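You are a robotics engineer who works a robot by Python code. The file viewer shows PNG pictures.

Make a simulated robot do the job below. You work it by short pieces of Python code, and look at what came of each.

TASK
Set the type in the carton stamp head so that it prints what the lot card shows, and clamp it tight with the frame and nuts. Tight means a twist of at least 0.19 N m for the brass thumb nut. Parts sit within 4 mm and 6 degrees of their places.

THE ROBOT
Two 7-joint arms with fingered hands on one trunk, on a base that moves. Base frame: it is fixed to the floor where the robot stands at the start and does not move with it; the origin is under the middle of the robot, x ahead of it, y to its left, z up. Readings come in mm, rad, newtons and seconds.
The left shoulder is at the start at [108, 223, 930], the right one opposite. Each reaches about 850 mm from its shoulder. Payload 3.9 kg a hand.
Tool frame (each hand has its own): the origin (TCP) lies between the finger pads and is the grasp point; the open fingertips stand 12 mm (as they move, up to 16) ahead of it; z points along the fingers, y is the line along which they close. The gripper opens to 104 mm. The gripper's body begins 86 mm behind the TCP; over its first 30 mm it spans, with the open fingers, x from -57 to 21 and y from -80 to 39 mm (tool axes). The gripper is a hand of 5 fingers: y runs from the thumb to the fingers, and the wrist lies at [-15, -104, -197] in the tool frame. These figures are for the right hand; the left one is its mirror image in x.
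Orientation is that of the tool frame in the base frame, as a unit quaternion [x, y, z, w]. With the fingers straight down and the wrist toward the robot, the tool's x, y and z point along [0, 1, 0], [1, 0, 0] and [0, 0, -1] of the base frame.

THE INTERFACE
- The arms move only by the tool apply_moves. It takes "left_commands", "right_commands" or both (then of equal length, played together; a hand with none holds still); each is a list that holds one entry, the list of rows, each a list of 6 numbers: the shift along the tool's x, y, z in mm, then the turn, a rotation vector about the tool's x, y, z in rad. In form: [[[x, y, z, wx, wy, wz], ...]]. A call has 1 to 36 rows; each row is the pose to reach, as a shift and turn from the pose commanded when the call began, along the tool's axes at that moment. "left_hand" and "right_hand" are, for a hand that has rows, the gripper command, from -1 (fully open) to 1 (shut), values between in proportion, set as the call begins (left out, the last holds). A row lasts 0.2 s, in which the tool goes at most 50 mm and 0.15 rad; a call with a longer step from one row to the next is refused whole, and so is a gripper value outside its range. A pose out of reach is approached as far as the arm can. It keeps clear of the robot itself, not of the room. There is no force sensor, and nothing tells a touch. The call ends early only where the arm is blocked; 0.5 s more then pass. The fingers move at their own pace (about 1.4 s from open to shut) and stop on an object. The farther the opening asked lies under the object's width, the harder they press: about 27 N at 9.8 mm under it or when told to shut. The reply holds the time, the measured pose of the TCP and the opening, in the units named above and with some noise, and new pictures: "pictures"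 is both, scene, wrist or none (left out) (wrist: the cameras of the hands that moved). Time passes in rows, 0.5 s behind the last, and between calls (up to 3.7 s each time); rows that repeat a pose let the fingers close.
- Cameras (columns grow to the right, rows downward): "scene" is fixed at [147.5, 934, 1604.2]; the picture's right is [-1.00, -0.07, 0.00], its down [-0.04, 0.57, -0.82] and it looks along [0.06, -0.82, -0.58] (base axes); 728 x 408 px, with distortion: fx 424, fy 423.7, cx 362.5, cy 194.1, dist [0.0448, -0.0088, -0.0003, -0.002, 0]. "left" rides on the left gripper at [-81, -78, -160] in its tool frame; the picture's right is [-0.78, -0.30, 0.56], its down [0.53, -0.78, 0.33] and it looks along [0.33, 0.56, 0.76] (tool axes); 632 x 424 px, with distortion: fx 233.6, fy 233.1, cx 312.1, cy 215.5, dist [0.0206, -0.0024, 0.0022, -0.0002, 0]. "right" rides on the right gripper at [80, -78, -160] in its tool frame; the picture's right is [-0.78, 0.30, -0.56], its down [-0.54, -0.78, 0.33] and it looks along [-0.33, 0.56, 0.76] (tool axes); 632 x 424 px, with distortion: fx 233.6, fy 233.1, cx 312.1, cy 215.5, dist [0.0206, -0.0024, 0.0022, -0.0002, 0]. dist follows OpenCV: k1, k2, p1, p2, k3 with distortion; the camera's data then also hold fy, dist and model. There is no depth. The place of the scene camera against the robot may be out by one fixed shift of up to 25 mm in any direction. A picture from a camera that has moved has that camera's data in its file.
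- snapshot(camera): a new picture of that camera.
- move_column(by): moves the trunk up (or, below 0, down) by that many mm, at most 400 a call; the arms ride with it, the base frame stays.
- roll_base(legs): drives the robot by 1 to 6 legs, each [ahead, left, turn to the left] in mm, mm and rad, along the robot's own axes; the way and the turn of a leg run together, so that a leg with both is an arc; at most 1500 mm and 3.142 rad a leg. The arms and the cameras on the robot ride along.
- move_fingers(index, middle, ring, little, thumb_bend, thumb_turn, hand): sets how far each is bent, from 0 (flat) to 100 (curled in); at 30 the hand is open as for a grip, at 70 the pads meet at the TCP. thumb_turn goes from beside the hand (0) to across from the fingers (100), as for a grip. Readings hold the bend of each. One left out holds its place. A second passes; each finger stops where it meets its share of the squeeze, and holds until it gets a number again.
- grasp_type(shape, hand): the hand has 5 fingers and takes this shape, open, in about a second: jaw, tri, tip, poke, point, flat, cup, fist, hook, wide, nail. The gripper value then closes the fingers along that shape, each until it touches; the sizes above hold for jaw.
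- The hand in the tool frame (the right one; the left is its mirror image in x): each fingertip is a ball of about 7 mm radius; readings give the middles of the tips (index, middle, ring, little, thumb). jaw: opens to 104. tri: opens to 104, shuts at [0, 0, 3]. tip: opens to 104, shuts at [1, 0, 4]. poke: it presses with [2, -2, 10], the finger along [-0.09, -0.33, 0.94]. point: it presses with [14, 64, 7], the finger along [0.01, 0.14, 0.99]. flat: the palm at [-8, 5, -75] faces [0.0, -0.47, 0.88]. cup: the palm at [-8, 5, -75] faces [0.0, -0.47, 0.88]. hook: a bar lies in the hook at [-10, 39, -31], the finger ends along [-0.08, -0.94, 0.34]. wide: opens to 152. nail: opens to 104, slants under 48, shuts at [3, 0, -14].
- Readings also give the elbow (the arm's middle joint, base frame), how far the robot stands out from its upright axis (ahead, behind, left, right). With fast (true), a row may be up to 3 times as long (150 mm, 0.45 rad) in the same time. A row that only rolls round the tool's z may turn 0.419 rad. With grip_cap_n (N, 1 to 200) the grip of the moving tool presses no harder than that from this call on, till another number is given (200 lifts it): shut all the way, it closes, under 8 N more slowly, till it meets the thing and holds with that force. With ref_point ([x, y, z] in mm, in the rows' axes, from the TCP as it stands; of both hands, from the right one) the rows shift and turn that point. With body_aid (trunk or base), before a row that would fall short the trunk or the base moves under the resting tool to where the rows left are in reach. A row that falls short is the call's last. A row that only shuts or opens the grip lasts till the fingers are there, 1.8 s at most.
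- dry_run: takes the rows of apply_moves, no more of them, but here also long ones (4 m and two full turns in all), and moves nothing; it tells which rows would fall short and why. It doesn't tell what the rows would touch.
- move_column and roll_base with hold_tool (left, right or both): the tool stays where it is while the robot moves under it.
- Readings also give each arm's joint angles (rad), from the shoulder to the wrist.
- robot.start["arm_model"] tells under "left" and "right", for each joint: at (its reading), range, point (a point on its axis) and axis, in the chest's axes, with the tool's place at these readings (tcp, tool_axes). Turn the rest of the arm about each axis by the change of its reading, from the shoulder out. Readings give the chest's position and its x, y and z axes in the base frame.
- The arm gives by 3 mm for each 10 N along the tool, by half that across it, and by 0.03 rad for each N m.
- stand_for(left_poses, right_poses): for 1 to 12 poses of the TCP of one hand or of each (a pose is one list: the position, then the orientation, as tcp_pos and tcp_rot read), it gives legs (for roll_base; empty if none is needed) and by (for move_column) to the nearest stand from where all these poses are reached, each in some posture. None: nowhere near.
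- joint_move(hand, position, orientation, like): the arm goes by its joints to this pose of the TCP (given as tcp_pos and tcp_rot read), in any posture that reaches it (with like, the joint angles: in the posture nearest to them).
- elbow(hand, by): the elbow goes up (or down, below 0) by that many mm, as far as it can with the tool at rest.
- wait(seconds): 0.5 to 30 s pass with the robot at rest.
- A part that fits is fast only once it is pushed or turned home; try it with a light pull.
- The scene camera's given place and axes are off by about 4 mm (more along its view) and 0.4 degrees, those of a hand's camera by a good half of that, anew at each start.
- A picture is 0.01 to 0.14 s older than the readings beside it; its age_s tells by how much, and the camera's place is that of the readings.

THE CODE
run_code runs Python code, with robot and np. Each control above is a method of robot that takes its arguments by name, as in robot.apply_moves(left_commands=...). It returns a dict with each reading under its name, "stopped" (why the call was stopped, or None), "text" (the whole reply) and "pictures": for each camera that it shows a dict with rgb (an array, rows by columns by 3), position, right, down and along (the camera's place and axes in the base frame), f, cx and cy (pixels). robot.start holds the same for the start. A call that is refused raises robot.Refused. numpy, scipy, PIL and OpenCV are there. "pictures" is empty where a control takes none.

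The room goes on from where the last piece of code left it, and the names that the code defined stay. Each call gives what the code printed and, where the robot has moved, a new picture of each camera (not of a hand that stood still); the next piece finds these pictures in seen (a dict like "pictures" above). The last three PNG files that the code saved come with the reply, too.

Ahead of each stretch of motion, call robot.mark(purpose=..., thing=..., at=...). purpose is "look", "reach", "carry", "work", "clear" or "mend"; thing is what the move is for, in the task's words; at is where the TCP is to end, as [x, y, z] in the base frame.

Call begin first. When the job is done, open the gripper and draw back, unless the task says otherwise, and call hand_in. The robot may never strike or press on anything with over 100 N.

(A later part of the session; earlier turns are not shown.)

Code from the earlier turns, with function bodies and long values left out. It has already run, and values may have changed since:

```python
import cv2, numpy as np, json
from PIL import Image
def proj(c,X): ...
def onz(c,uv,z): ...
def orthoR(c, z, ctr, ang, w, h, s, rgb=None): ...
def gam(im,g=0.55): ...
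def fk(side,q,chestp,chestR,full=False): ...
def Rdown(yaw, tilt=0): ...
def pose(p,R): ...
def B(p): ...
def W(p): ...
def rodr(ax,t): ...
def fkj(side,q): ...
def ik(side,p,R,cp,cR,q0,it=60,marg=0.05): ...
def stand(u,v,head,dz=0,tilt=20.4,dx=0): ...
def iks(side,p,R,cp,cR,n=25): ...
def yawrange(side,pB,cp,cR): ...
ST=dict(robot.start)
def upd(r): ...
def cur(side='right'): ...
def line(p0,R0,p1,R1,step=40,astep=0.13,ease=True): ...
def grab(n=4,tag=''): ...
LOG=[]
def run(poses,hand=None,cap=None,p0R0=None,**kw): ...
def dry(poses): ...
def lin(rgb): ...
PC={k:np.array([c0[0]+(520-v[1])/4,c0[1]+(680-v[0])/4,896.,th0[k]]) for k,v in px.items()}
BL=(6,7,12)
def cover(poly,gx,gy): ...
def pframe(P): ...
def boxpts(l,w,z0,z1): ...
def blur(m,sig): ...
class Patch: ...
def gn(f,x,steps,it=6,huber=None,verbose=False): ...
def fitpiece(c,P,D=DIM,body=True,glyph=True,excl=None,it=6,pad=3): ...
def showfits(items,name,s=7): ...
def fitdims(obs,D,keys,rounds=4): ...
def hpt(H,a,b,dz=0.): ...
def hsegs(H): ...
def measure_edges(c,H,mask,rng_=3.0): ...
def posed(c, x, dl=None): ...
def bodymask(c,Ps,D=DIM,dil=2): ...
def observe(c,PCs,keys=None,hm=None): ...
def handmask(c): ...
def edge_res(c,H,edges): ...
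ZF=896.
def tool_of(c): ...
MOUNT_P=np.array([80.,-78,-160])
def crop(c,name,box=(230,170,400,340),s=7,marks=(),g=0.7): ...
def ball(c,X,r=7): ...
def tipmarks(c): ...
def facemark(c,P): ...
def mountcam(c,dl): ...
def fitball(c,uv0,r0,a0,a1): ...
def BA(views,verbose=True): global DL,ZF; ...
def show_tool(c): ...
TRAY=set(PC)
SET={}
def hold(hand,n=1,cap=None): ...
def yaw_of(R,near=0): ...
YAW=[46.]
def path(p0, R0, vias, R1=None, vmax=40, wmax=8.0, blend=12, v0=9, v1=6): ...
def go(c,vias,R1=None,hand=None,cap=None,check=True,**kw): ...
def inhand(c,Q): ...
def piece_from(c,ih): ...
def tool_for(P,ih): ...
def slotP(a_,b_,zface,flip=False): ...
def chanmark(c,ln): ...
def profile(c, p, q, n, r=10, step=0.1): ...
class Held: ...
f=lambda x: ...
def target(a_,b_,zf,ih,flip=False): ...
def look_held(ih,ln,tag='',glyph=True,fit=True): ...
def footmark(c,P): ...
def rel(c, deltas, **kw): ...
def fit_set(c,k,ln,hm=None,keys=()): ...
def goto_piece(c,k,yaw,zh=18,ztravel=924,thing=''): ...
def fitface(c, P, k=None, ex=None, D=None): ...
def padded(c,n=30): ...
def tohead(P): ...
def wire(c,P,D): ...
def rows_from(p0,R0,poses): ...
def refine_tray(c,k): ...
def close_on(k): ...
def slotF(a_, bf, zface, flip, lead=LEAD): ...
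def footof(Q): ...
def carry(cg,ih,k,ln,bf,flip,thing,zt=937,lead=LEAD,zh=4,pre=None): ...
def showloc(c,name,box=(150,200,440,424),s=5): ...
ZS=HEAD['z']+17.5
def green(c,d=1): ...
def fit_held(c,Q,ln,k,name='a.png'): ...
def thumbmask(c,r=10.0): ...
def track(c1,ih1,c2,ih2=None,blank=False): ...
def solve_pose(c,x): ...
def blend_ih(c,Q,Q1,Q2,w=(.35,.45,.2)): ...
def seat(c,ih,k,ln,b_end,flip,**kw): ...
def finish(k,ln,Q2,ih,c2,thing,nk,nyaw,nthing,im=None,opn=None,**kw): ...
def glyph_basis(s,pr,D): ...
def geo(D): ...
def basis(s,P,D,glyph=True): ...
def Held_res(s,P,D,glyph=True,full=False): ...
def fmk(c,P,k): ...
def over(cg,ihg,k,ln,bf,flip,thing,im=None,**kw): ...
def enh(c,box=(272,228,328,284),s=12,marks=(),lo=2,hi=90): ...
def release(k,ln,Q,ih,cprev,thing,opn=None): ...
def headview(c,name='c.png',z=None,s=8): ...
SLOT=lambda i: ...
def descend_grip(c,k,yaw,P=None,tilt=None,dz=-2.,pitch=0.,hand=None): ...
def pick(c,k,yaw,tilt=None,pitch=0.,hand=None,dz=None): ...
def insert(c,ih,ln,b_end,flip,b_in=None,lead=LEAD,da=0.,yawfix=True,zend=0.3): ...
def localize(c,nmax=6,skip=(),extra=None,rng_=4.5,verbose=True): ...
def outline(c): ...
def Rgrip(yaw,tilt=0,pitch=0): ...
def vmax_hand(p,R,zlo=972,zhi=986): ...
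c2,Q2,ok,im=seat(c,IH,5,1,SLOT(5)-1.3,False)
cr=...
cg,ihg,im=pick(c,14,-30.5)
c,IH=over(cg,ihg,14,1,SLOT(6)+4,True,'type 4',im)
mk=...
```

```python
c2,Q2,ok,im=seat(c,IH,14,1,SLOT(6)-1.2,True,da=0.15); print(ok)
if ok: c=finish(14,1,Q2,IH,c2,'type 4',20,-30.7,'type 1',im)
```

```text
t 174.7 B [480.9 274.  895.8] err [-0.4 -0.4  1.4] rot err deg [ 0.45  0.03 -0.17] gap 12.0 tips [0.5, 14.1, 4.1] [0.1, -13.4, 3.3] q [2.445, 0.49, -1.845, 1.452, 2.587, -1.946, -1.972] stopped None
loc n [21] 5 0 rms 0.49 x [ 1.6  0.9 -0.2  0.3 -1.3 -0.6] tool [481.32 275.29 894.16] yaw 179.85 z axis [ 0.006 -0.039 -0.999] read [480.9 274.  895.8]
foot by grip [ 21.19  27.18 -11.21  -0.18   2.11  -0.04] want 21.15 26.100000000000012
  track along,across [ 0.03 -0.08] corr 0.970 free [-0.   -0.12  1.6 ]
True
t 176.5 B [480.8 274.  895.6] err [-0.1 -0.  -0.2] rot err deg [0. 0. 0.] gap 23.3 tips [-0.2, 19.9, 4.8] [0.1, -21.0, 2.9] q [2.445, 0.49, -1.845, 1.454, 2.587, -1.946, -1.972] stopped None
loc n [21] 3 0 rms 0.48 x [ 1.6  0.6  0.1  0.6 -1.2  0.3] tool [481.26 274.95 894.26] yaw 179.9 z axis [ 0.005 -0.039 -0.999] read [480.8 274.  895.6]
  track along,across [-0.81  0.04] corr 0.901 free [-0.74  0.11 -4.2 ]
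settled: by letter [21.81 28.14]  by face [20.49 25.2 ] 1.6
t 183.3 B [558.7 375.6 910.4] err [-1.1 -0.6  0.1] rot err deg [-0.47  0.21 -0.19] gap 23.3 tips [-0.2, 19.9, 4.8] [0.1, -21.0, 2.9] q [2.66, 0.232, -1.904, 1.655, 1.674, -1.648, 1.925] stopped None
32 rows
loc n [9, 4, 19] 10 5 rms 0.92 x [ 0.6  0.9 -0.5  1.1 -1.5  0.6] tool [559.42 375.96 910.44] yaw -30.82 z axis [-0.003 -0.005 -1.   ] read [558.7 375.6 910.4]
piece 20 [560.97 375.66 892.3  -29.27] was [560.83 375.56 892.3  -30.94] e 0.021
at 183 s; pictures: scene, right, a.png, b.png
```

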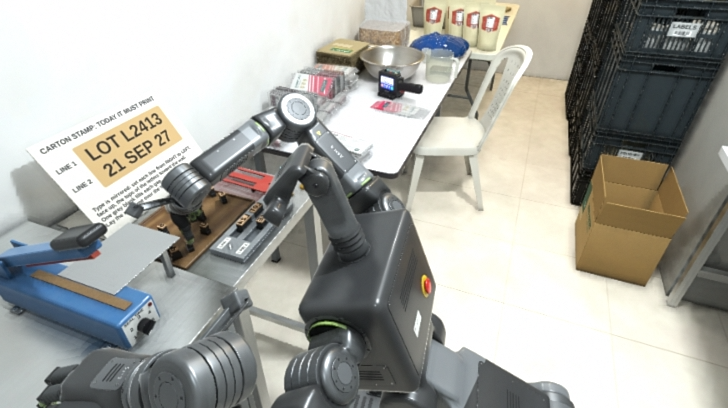

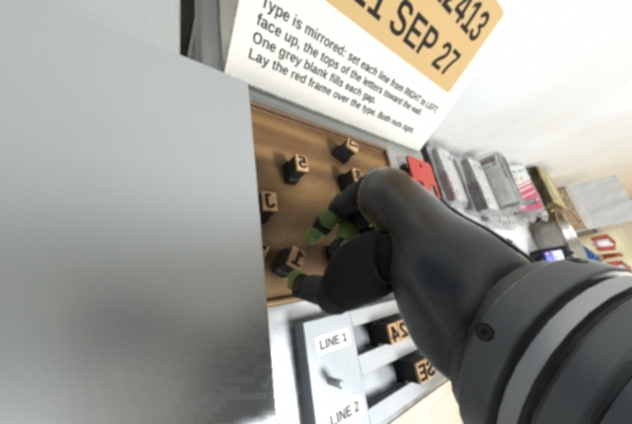

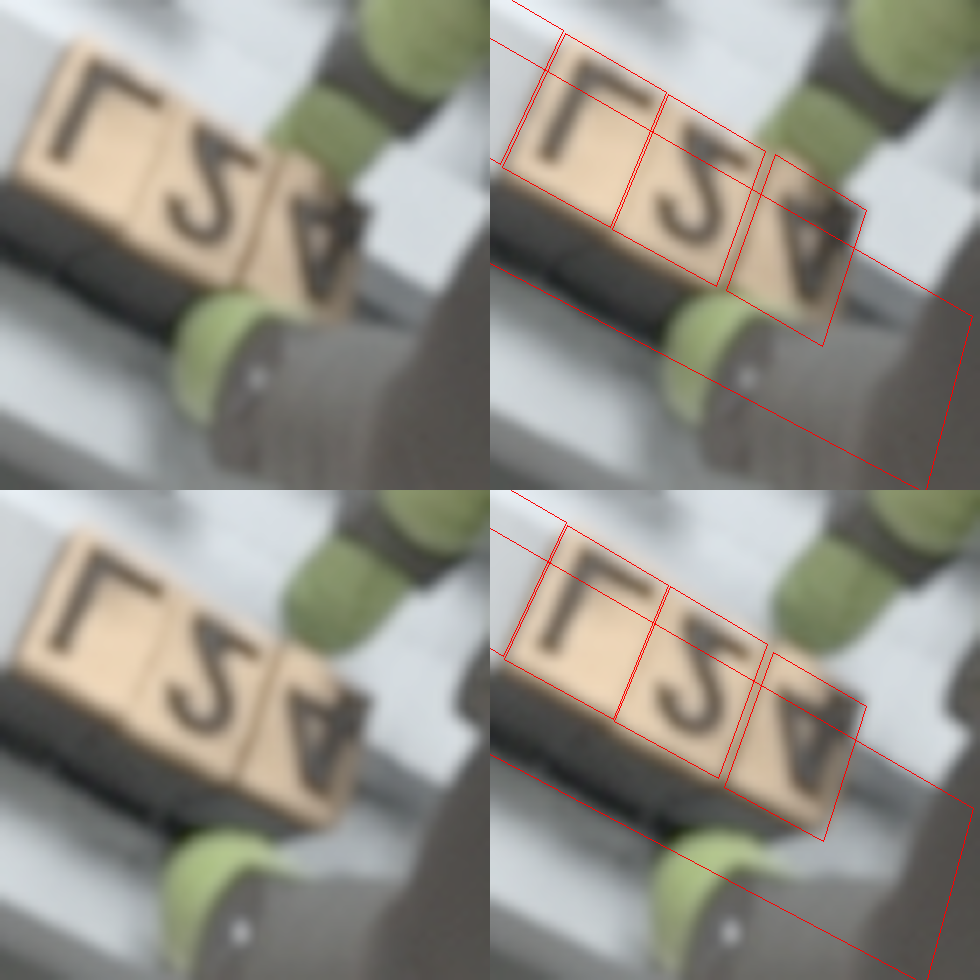

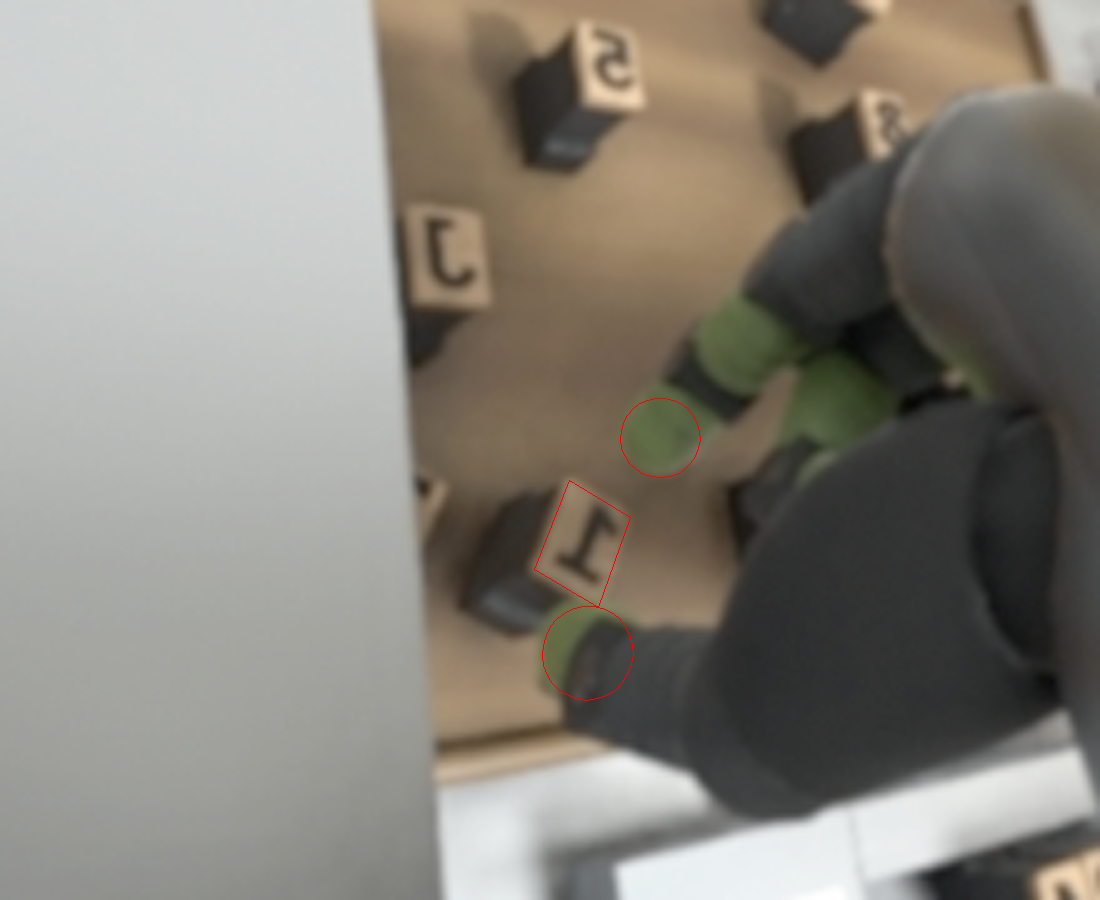

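```python
SET[14]=slotP(21.3,SLOT(6)+.6,ZS,True)
def platemask(c):
    A,Bq=np.meshgrid(np.linspace(492,634,40),np.linspace(448.5,620,50)); X=W(np.stack([A.ravel(),Bq.ravel(),np.full(A.size,982.)],1))
    d=X-c['position']; dep=d@c['along']; ok=dep>0.35*np.linalg.norm(d,axis=1); m=np.zeros((424,632),np.uint8)
    if ok.sum()>3 and c['position'][2]>985: cv2.fillConvexPoly(m,cv2.convexHull(np.round(proj(c,X[ok])).astype(np.int32)),1)
    return cv2.dilate(m,np.ones((5,5),np.uint8))>0
_handmask=handmask
def handmask(c): return _handmask(c)|platemask(c)
def refine_tray(c,k):
    hm=np.zeros((424,632),np.uint8); p,Rt=c['tp'],c['tR']; T=c['tips']
    for X,r_ in ((T[4],10.3),(T[0],7.5)):
        cv2.fillConvexPoly(hm,cv2.convexHull(np.round(np.vstack([ball(c,p+Rt@X,r_),ball(c,p+Rt@(X+[0,np.sign(X[1])*9,-20]),r_+1)])).astype(np.int32)),1)
    ex=(hm>0)|bodymask(c,[PC[j] for j in TRAY if j!=k],dil=1)|platemask(c)
    Q,e,pa=fitpiece(c,PC[k],glyph=k not in BL,excl=ex); print('piece',k,Q.round(2),'was',PC[k].round(2),'e %.3f'%e); return Q
c=localize(c,skip=(20,))
crop(c,'b.png',box=(230,130,440,424),s=4,marks=[e[1][None] for e in c['edges']]+[chanmark(c,1),chanmark(c,2),outline(c)]+[fmk(c,P,j) for j,P in SET.items()]+[fmk(c,PC[k],k) for k in (9,4,15,10,20)])
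print('plate edge v',B(onz(c,np.array([[250.,100],[262,250],[274,410]]),982)).round(1))
cg,ihg,im=pick(c,20,-30.5)
c,IH=over(cg,ihg,20,1,SLOT(7)+4.5,False,'type 1',im)
```

```text
loc n [15, 9, 4] 10 5 rms 1.34 x [ 0.4  1.5 -0.9 -0.6 -1.3  1.6] tool [559.19 376.13 910.22] yaw -30.76 z axis [-0.003 -0.007 -1.   ] read [558.7 375.6 910.4]
plate edge v [[624.6 447.2 982. ]
 [549.7 447.3 982. ]
 [497.5 447.3 982. ]]
piece 20 [560.71 375.93 892.3  -29.2 ] was [560.83 375.56 892.3  -30.94] e 0.020
t 184.3 B [560.3 374.7 892. ] err [ 0.2 -1.4  1.2] rot err deg [ 0.32 -0.04  0.19] gap 23.3 tips [-0.2, 19.9, 4.8] [0.1, -21.0, 2.9] q [2.632, 0.244, -1.915, 1.698, 1.641, -1.616, 1.963] stopped None
loc n [4] 12 7 rms 0.73 x [ 1.1  1.5 -0.6  0.2 -2.9 -1.1] tool [559.87 375.72 891.36] yaw -30.37 z axis [ 0.002  0.005 -1.   ] read [560.3 374.7 892. ]
off target (tool axes) [-0.48 -0.06 -0.56]
piece 20 [561.01 374.99 892.3  -16.77] was [560.83 375.56 892.3  -30.94] e 0.065
t 185.6 B [560.1 374.7 892.2] err [-0.2  0.   0.2] rot err deg [0. 0. 0.] gap 13.2 tips [1.1, 12.1, 3.8] [0.2, -16.0, 3.2] q [2.632, 0.244, -1.915, 1.698, 1.641, -1.616, 1.963] stopped None
loc n [4] 13 7 rms 0.73 x [ 1.3  1.6 -0.5  0.3 -2.3 -1.4] tool [559.71 375.82 891.54] yaw -30.39 z axis [ 0.001  0.005 -1.   ] read [560.1 374.7 892.2]
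  track along,across [-1.51  0.09] corr 0.976 free [-1.55  0.1   1.72]
in hand [ 0.31 -0.27 -0.76]
t 188.1 B [480.8 294.9 909.8] err [-0.   0.7  0.2] rot err deg [-0.2   0.11 -0.08] gap 13.2 tips [1.1, 12.1, 3.8] [-0.3, -15.0, 2.5] q [2.625, 0.691, -1.674, 2.176, 1.567, -1.592, 1.553] stopped None
10 rows
loc n [21, 15, 16, 10] 19 10 rms 0.81 x [-0.2  2.7 -0.2 -0.8 -0.2 -0.8] tool [480.09 295.38 909.12] yaw 0.29 z axis [-0.005 -0.042 -0.999] read [480.8 294.9 909.8]
foot by grip [20.15 46.96  3.51 -0.13  2.69  0.18] want [21.   45.85  4.03  0.    2.5  -0.01]
  track along,across [0.06 0.12] corr 0.988 free [0.06 0.13 0.35]
foot tracked [20.21 47.08  3.51 -0.13  2.69  0.18]
foot fit3 [20.21 47.55  3.51  2.25  2.69  0.07] e 0.0193  fit5 [20.46 47.28  3.52  2.4   3.29 -0.55] e 0.0191
foot used [20.28 47.29  3.51  0.58  2.69  0.15]
at 188 s; pictures: scene, right, b.png, a.png
```

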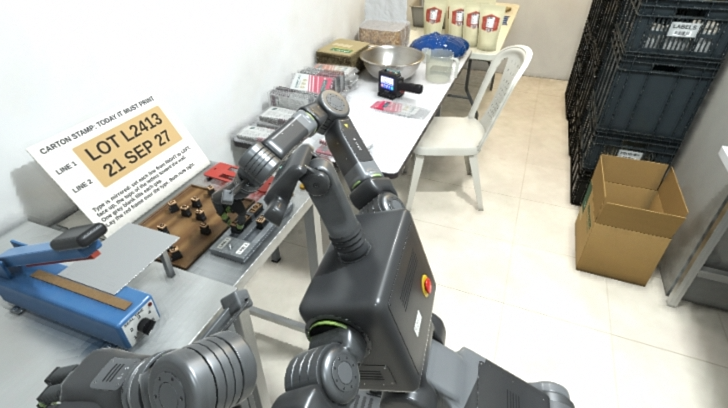

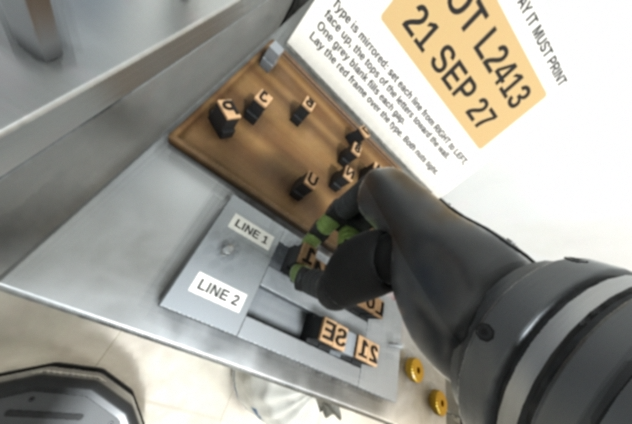

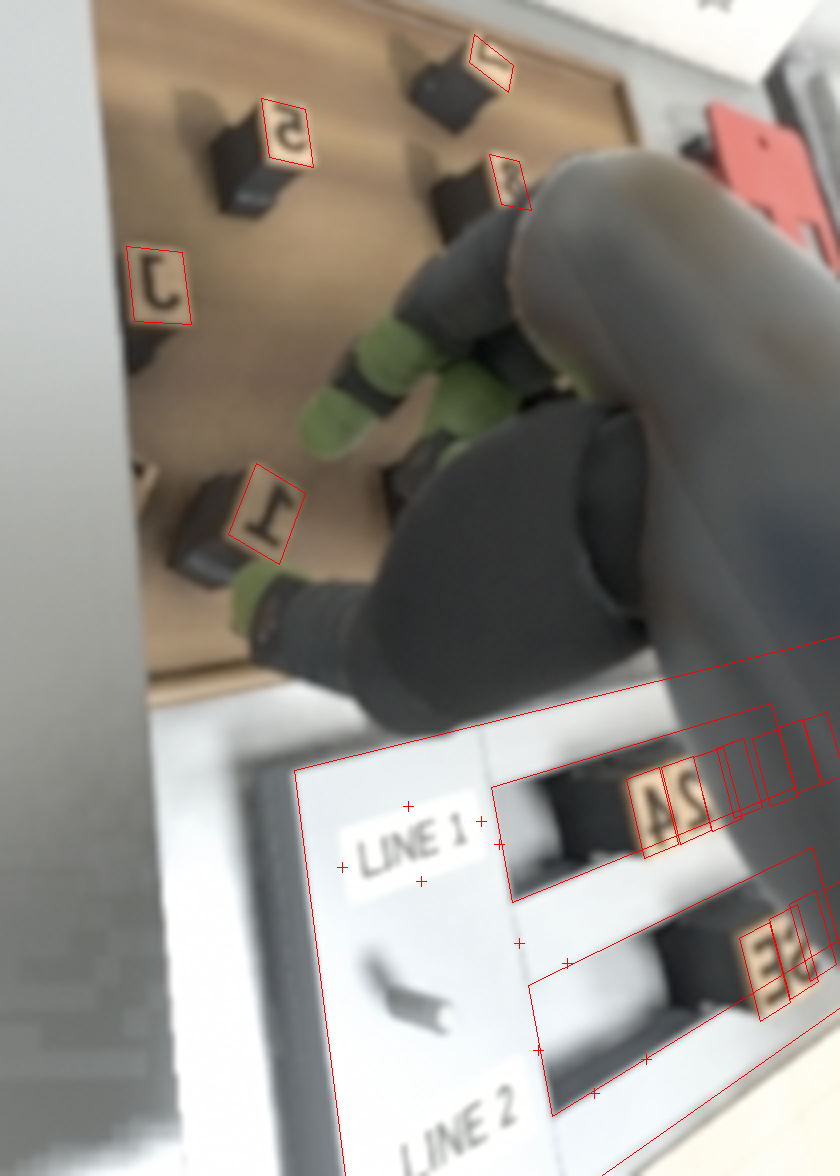

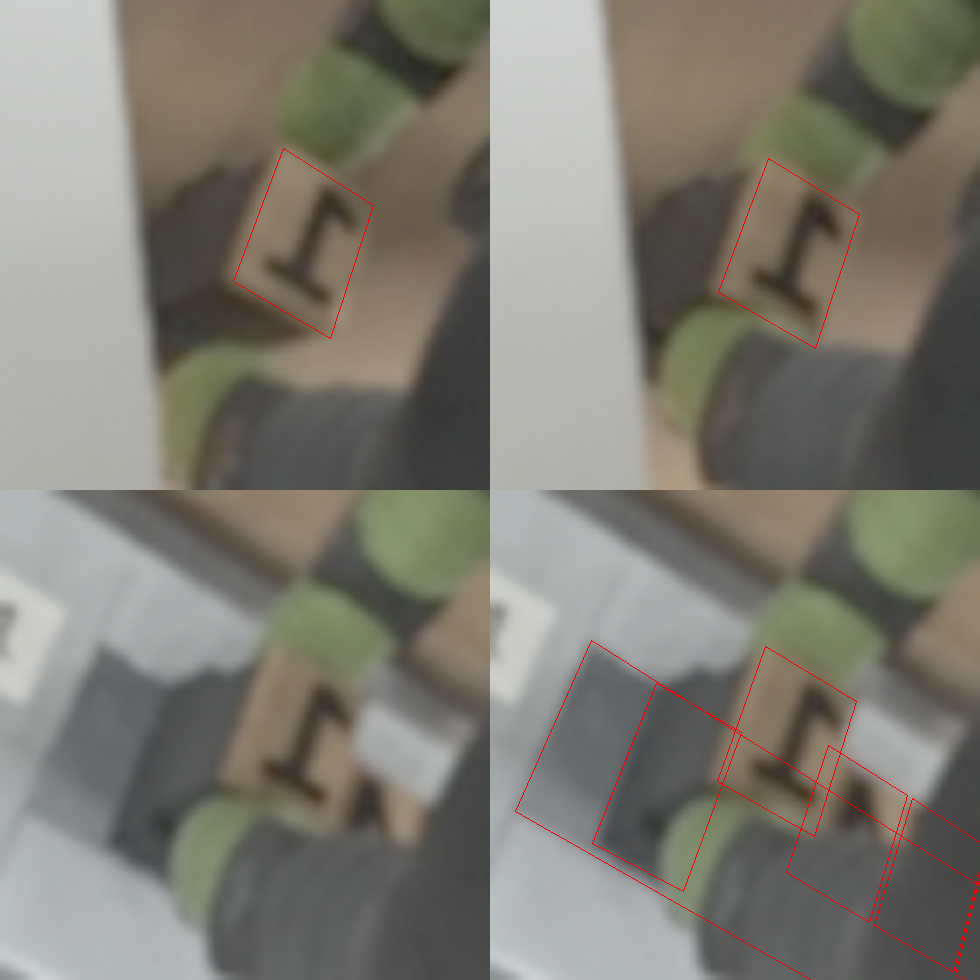

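```python
c2,Q2,ok,im=seat(c,IH,20,1,SLOT(7)-1.7,False); print(ok)
if ok: cr=finish(20,1,Q2,IH,c2,'type 1',None,0,'',im)
def fore_clear(q):
    p,R,J,Ps=fkj('right',np.array(q)); T=(Ps-p)@R; e,w=T[3],T[5]; cam=MOUNT_P
    best=1e9
    for s in np.linspace(0,1,30):
        X=cam*(1-s); t=np.clip((X-w)@(e-w)/((e-w)@(e-w)),0,1); best=min(best,np.linalg.norm(w+t*(e-w)-X))
    return round(best,1)
for l in LOG:
    q=l['r']['right_joint angles']
    if q[6]<-1.0 and len(l['rows'])>10: print(q,fore_clear(q))
cp=np.array(ST['chest position']); cR=np.array(ST['chest axes']).T
s0=B(cr['tp']); P=PC[17]
for tilt,pitch in ((0,5),(-8,4),(-12,0),(-12,5),(8,5),(12,6),(15,0)):
    q=np.array(ST['right_joint angles'])
    ps=path(cr['tp'],cr['tR'],[(s0[0],s0[1],924,0),(P[0],P[1],924,150),(P[0],P[1],891,150),],Rgrip(150,tilt,pitch),blend=[(10,25),(25,6)])
    for p_,R_ in ps: q,n,Ps=ik('right',p_,R_,cp,cR,q,30,marg=.035)
    ps+=[(W([P[0],P[1],937]),Rgrip(150,tilt,pitch))]
    print(tilt,pitch,q.round(2),round(n,1),fore_clear(q),robot.dry_run(right_commands=[rows_from(cr['tp'],cr['tR'],ps)])['text'].split('\n')[0][:60])
```

```text
t 190.0 B [481.3 285.5 896.2] err [ 0.6 -2.1  1.6] rot err deg [-0.06 -0.29  0.06] gap 13.2 tips [1.1, 12.1, 3.8] [-0.3, -15.0, 2.5] q [2.602, 0.721, -1.688, 2.218, 1.527, -1.583, 1.574] stopped None
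loc n [21, 15, 16, 9, 10] 19 10 rms 0.82 x [ 0.4  0.9  1.1 -2.2 -2.3 -2. ] tool [481.06 286.92 894.88] yaw -0.2 z axis [ 0.004 -0.04  -0.999] read [481.3 285.5 896.2]
foot by grip [ 21.44  38.88 -10.73   0.08   2.57  -0.32] want 21.0 39.650000000000006
  track along,across [-0.1  -0.24] corr 0.977 free [-0.1  -0.24 -0.45]
True
t 191.6 B [481.3 285.2 896.4] err [-0.  -0.3  0.2] rot err deg [0. 0. 0.] gap 23.9 tips [0.0, 19.5, 4.2] [0.7, -20.5, 3.3] q [2.602, 0.723, -1.689, 2.218, 1.527, -1.585, 1.574] stopped None
loc n [21, 15, 16, 9, 10] 17 10 rms 0.74 x [ 0.3  0.9  1.2 -1.9 -2.3 -2.2] tool [480.96 286.62 895.11] yaw -0.24 z axis [ 0.004 -0.04  -0.999] read [481.3 285.2 896.4]
  track along,across [-0.35  0.8 ] corr 0.986 free [-0.36  0.8   0.45]
settled: by letter [20.65 40.69]  by face [20.71 41.54] 1.9
[2.601, 0.71, -1.963, 1.676, 2.632, -1.97, -2.016] 45.3
[2.429, 0.648, -1.738, 1.656, 2.59, -1.967, -1.857] 31.6
[2.351, 0.618, -1.897, 0.759, 2.445, -1.51, -1.133] 58.5
[2.564, 0.476, -2.061, 1.414, 2.707, -1.972, -2.122] 53.7
[2.334, 0.567, -1.817, 0.771, 2.398, -1.497, -1.072] 62.7
[2.471, 0.463, -1.848, 1.419, 2.606, -1.972, -1.976] 42.0
0 5 [ 2.39  0.53 -1.99  0.93  2.49 -1.96 -2.03] 0.3 47.4 every row is in reach
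-8 4 [ 2.24  0.64 -1.62  1.01  2.32 -1.97 -1.96] 0.1 42.2 every row is in reach
-12 0 [ 2.23  0.66 -1.63  0.97  2.39 -1.97 -2.02] 0.2 46.5 every row is in reach
-12 5 [ 2.18  0.69 -1.48  1.07  2.25 -1.95 -1.94] 0.1 40.9 every row is in reach
8 5 [ 2.51  0.33 -2.49  0.83  2.8  -1.97 -2.19] 1.7 58.2 right hand would fall short: row 22, 26 (row 22: joint 5, 6 
12 6 [ 2.49  0.36 -2.41  0.84  2.82 -1.97 -2.08] 33.6 49.4 right hand would fall short: row 22, 23, 24, 26 (row 22: joi
15 0 [ 2.41  0.47 -2.18  0.9   2.75 -1.97 -1.91] 52.5 35.6 right hand would fall short: row 20, 21, 22, 23, 24, 25, 26
at 192 s; pictures: scene, right, a.png
```

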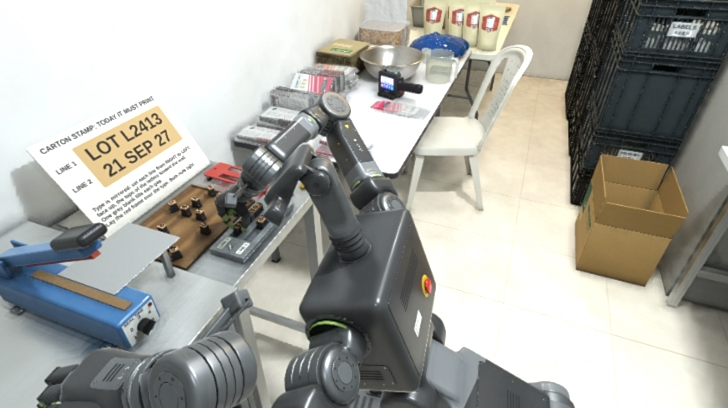

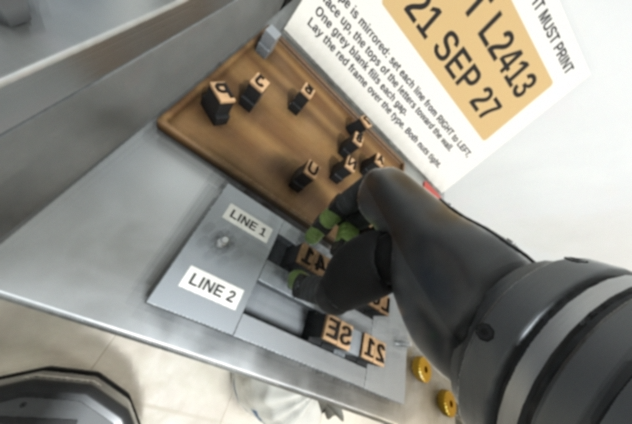

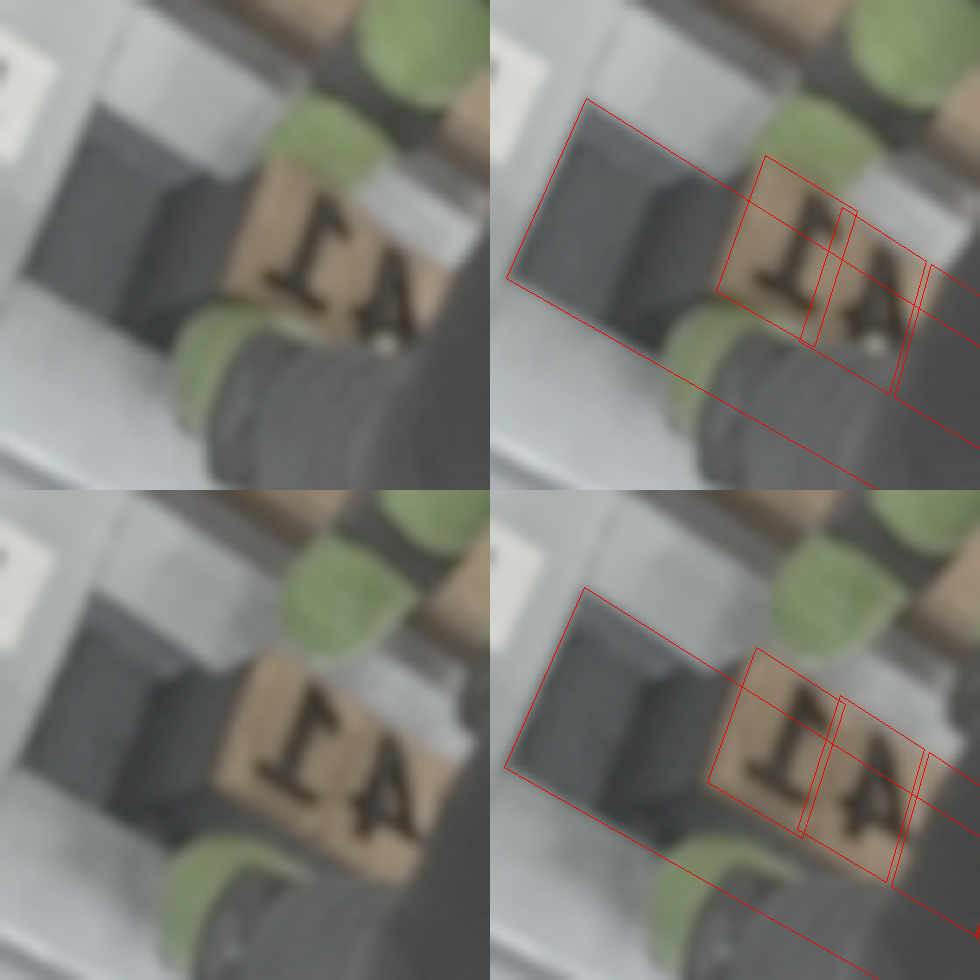

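```python
SET[14]=slotP(21,SLOT(6),ZS,True); SET[20]=slotP(21,SLOT(7),ZS,False)
headview(cr,'c.png')
Image.fromarray(gam(cr['rgb'],.7)).resize((1264,848),Image.BICUBIC).save('b.png')
s=robot.snapshot(camera='scene')['pictures']['scene']; Image.fromarray(s['rgb']).resize((1456,816),Image.BICUBIC).save('a.png')
print({k:PC[k].round(1) for k in TRAY})
```

```text
{4: array([707.2, 266.6, 892.3,  65.2]), 7: array([701.2, 420.7, 892.3,  -0.5]), 9: array([661.2, 354.9, 892.3,  -0.4]), 10: array([661.6, 270.7, 892.3,   0.7]), 11: array([661.6, 228.5, 892.3,   0.9]), 13: array([658.8, 167.1, 892.3, -25.4]), 15: array([612.8, 396.6, 892.3,   1.5]), 16: array([613.3, 270.4, 892.3,   2.2]), 17: array([608.4, 182. , 892.3, -29.9]), 19: array([569.6, 411.9, 892.3,  59.4]), 21: array([565.1, 312.2, 892.3,   0.4])}
at 192 s; pictures: c.png, b.png, a.png
```

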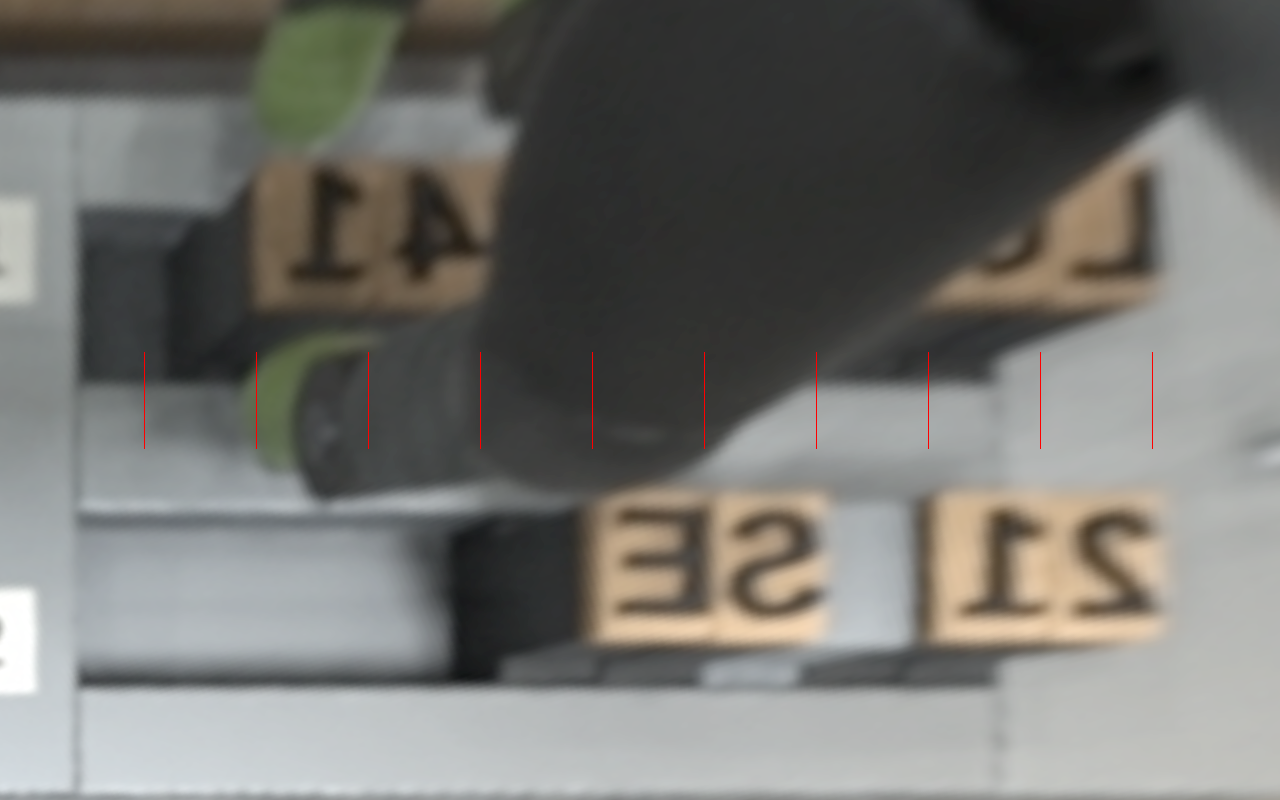

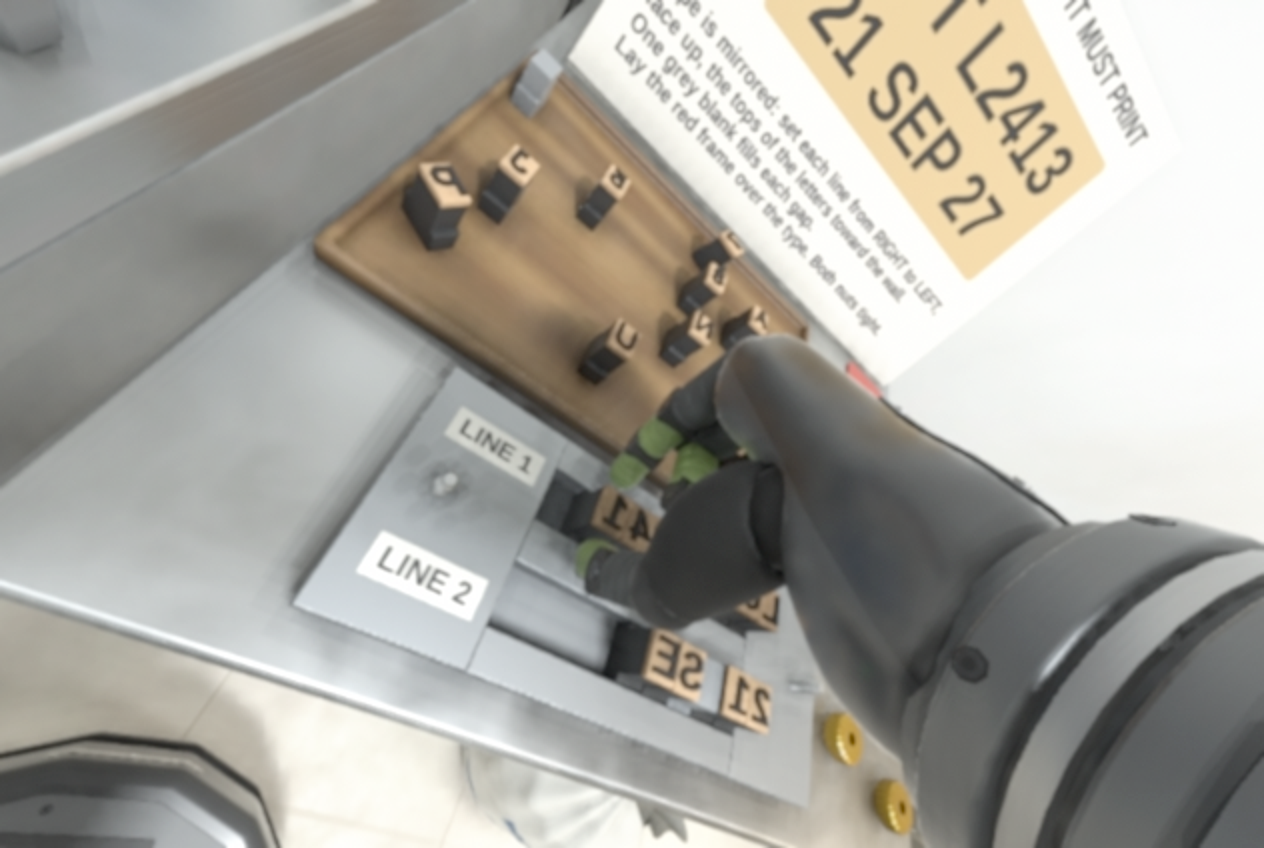

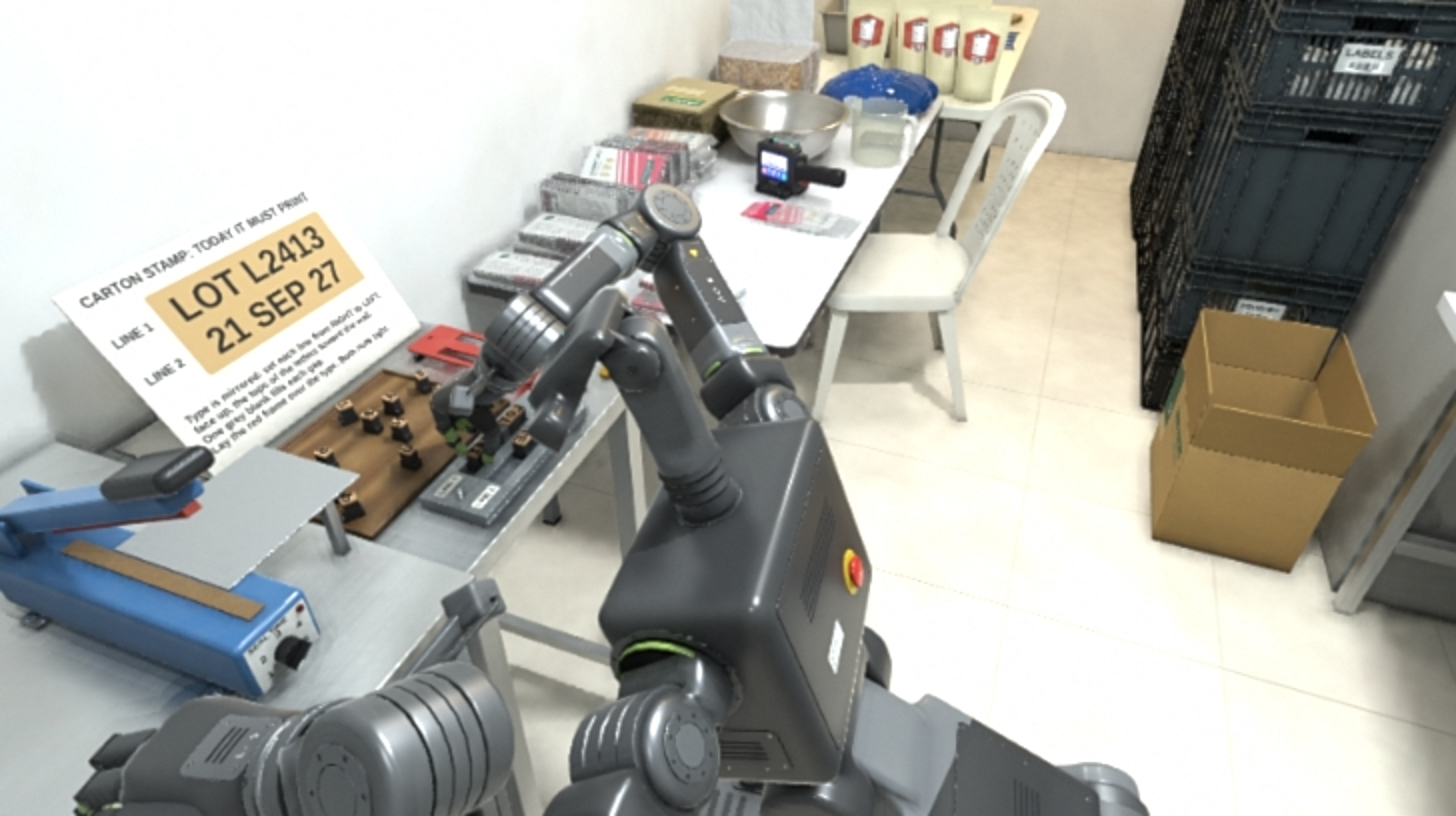

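```python
def goto2(c,k,yaw,tilt=0,pitch=0,zh=18,ztravel=924,thing='',off=(0,0),mid=None,hand=None):
    P=PC[k]; s0=B(c['tp']); y0=yaw_of(c['tR'],YAW[0]); Rg=Rgrip(yaw,tilt,pitch)
    g=W([P[0],P[1],ZF-1.5-3.4])-Rg@np.array([0,0.7,3.4]); e=B(g)+np.r_[off,0]
    robot.mark(purpose='reach',thing=thing,at=list(map(float,g)))
    go(c,[(s0[0],s0[1],ztravel,y0)]+(mid or [])+[(e[0],e[1],ztravel,yaw),(e[0],e[1],ZF+zh,yaw)],R1=Rg,blend=[(10,25)]+[(25,25)]*len(mid or [])+[(25,6)],hand=hand)
    return localize(grab(4,f'hover {k}'),skip=(k,))
c=goto2(cr,17,150.1,0,5,thing='type 3')
Q=refine_tray(c,17)
crop(c,'b.png',box=(180,150,400,330),s=5,marks=tipmarks(c)+[facemark(c,PC[17])]); None
```

```text
t 197.1 B [609.9 182.2 910.1] err [ 1.2  0.4 -0.2] rot err deg [-0.13  0.29  0.13] gap 23.9 tips [0.0, 19.5, 4.2] [0.7, -20.5, 3.3] q [2.457, 0.489, -2.103, 0.883, 2.578, -1.99, -2.073] stopped None
25 rows
loc n [13, 4] 8 4 rms 0.60 x [ 1.7  0.6  0.1  0.5  1.  -1.9] tool [610.   180.8  910.18] yaw 150.28 z axis [ 0.072 -0.043 -0.997] read [609.9 182.2 910.1]
piece 17 [608.02 181.88 892.3  -31.06] was [608.41 182.01 892.3  -29.88] e 0.040
at 197 s; pictures: scene, right, b.png
```

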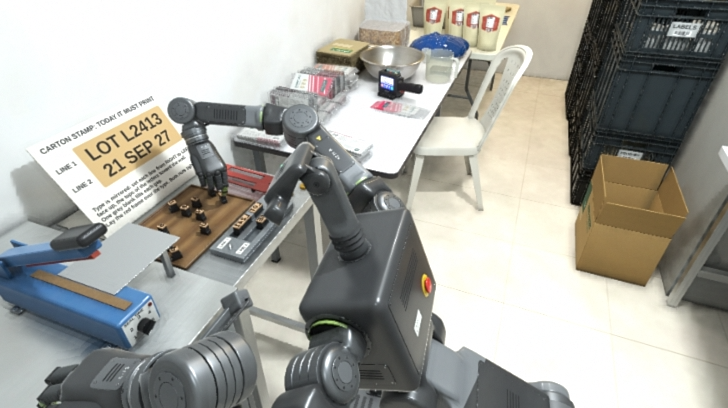

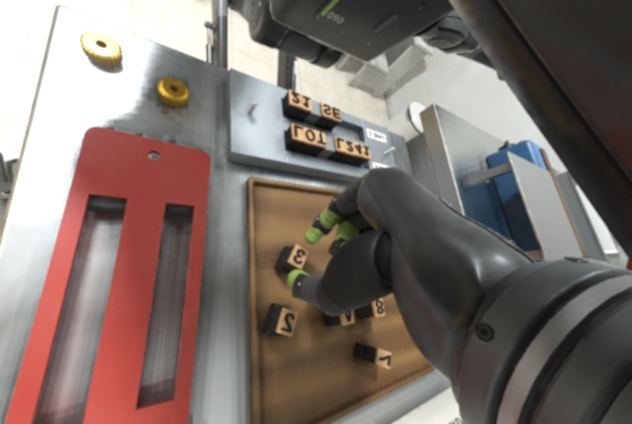

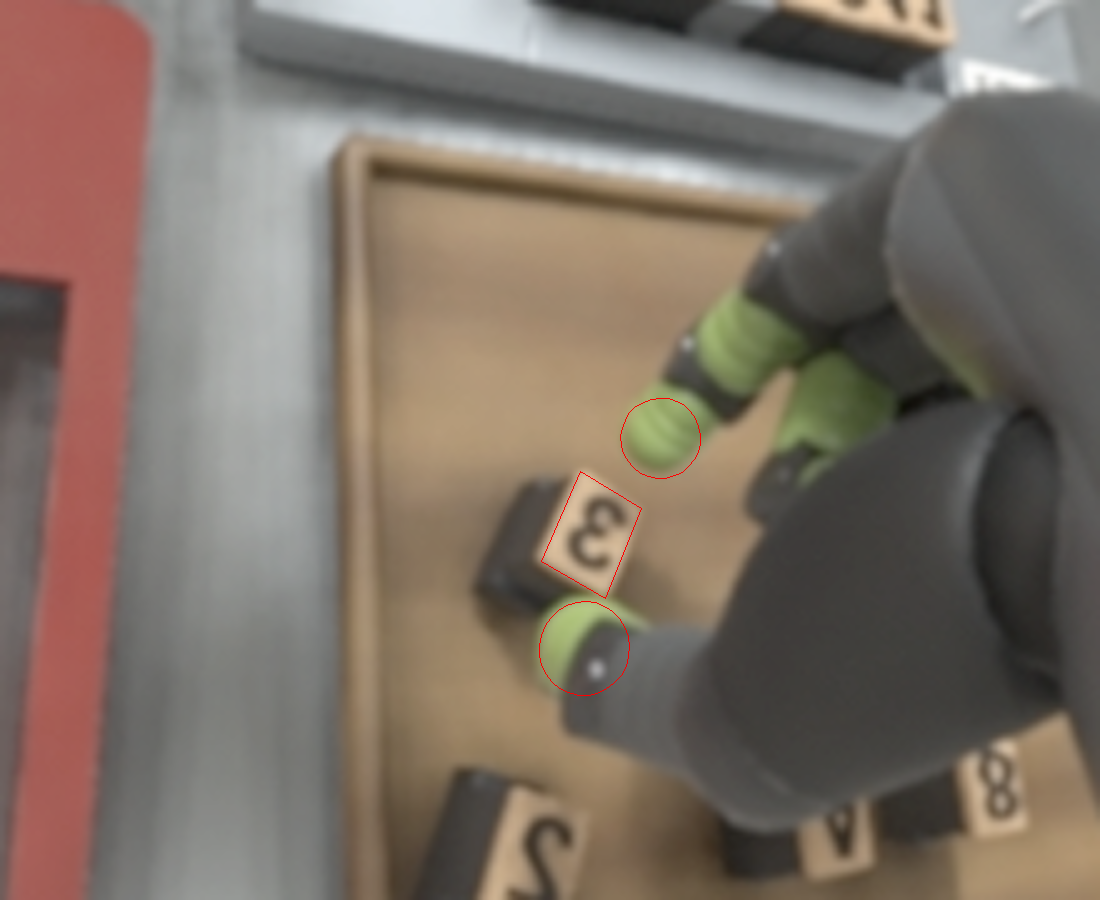

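```python
cg,ihg,im=pick(c,17,149.6,tilt=0,pitch=5)
Image.fromarray(im).save('a.png')
```

```text
piece 17 [608.02 181.88 892.3  -31.06] was [608.41 182.01 892.3  -29.88] e 0.040
t 198.1 B [608.3 182.2 891.8] err [-0.3  0.4  1. ] rot err deg [-0.16 -0.21 -0.19] gap 23.9 tips [0.0, 19.5, 4.2] [0.7, -20.5, 3.3] q [2.44, 0.524, -2.094, 0.953, 2.559, -1.927, -2.049] stopped None
loc n [13, 4] 9 4 rms 0.45 x [ 0.8  0.5  0.1  0.9  0.1 -1.7] tool [608.86 181.5  890.65] yaw 149.34 z axis [ 0.078 -0.045 -0.996] read [608.3 182.2 891.8]
off target (tool axes) [ 0.06 -0.36  0.23]
piece 17 [607.73 181.96 892.3  -29.79] was [608.41 182.01 892.3  -29.88] e 0.060
t 199.5 B [608.2 182.2 892.1] err [-0.1 -0.   0.3] rot err deg [ 0.01 -0.   -0.15] gap 12.7 tips [1.3, 12.2, 3.6] [-0.2, -15.3, 3.1] q [2.44, 0.524, -2.094, 0.953, 2.559, -1.927, -2.049] stopped None
loc n [13, 4] 10 4 rms 0.47 x [ 0.7  0.5  0.1  0.9  0.1 -1.6] tool [608.82 181.56 890.86] yaw 149.33 z axis [ 0.079 -0.045 -0.996] read [608.2 182.2 892.1]
  track along,across [-0.89 -0.01] corr 0.967 free [-0.94  0.03  3.27]
in hand [ 0.08 -0.09 -1.43]
at 199 s; pictures: scene, right, a.png
```

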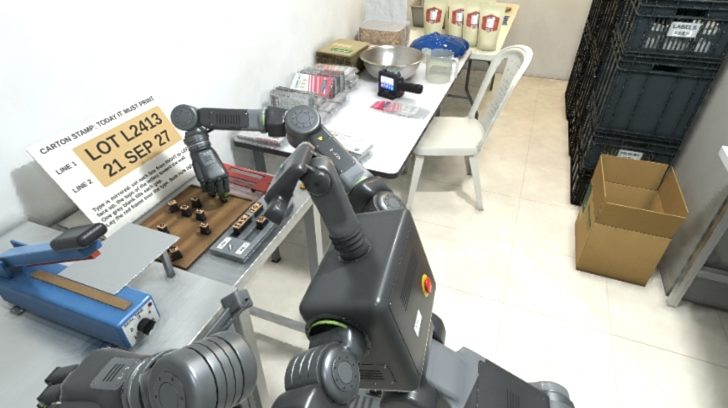

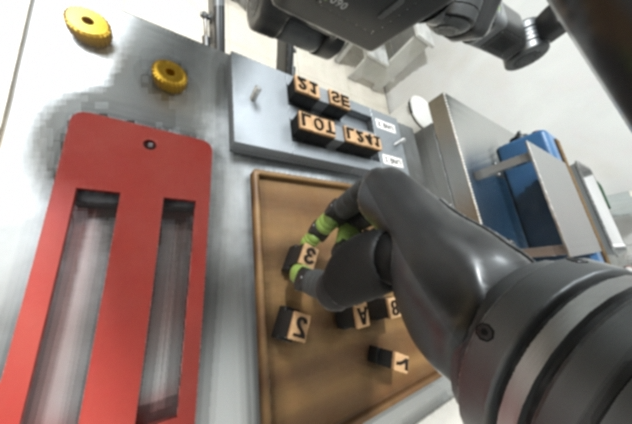

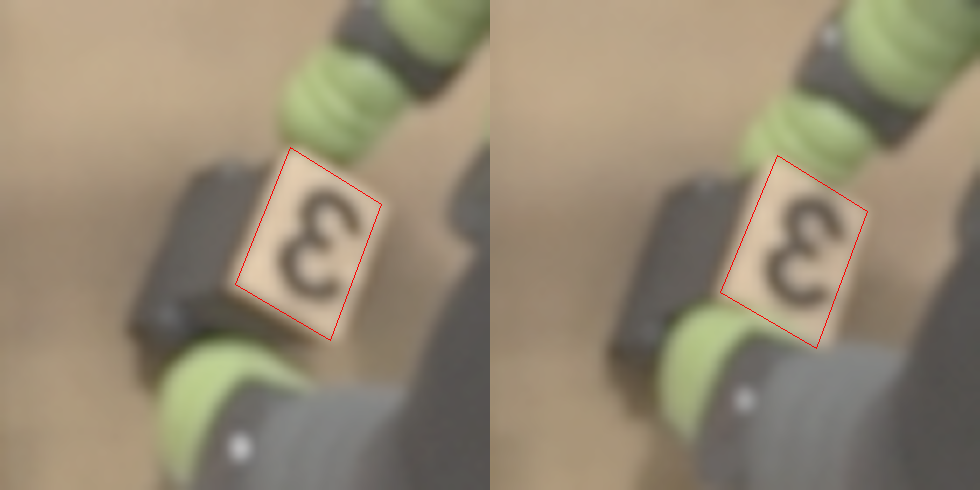

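```python
c,IH=over(cg,ihg,17,1,59.0,False,'type 3',im,lead=0.8,zh=4)
```

```text
t 205.0 B [479.2 307.1 909.7] err [-1.2  0.4  0.8] rot err deg [0.1  0.34 0.23] gap 12.6 tips [1.3, 12.2, 3.6] [-0.2, -16.1, 2.6] q [2.634, 0.656, -1.714, 2.1, 1.658, -1.541, 1.522] stopped None
25 rows
loc n [21, 15, 9, 10, 7] 15 6 rms 0.69 x [ 1.2  1.4  0.8 -1.1 -0.9 -1.6] tool [479.1  308.08 909.14] yaw 0.2 z axis [-0.096 -0.016 -0.995] read [479.2 307.1 909.7]
foot by grip [19.5  60.36  4.19  0.23  0.83  0.29] want [21.  59.   4.   0.   0.8 -0. ]
  track along,across [-0.15  0.18] corr 0.947 free [-0.11  0.15 -2.9 ]
foot tracked [19.35 60.54  4.19  0.23  0.83  0.29]
foot fit3 [18.7  60.87  4.19 -0.48  0.83  0.3 ] e 0.0664  fit5 [17.11 61.86  4.29 -2.47 -2.04  4.35] e 0.0604
foot used [18.61 60.69  4.19  0.02  0.83  0.3 ]
at 205 s; pictures: scene, right, a.png
```

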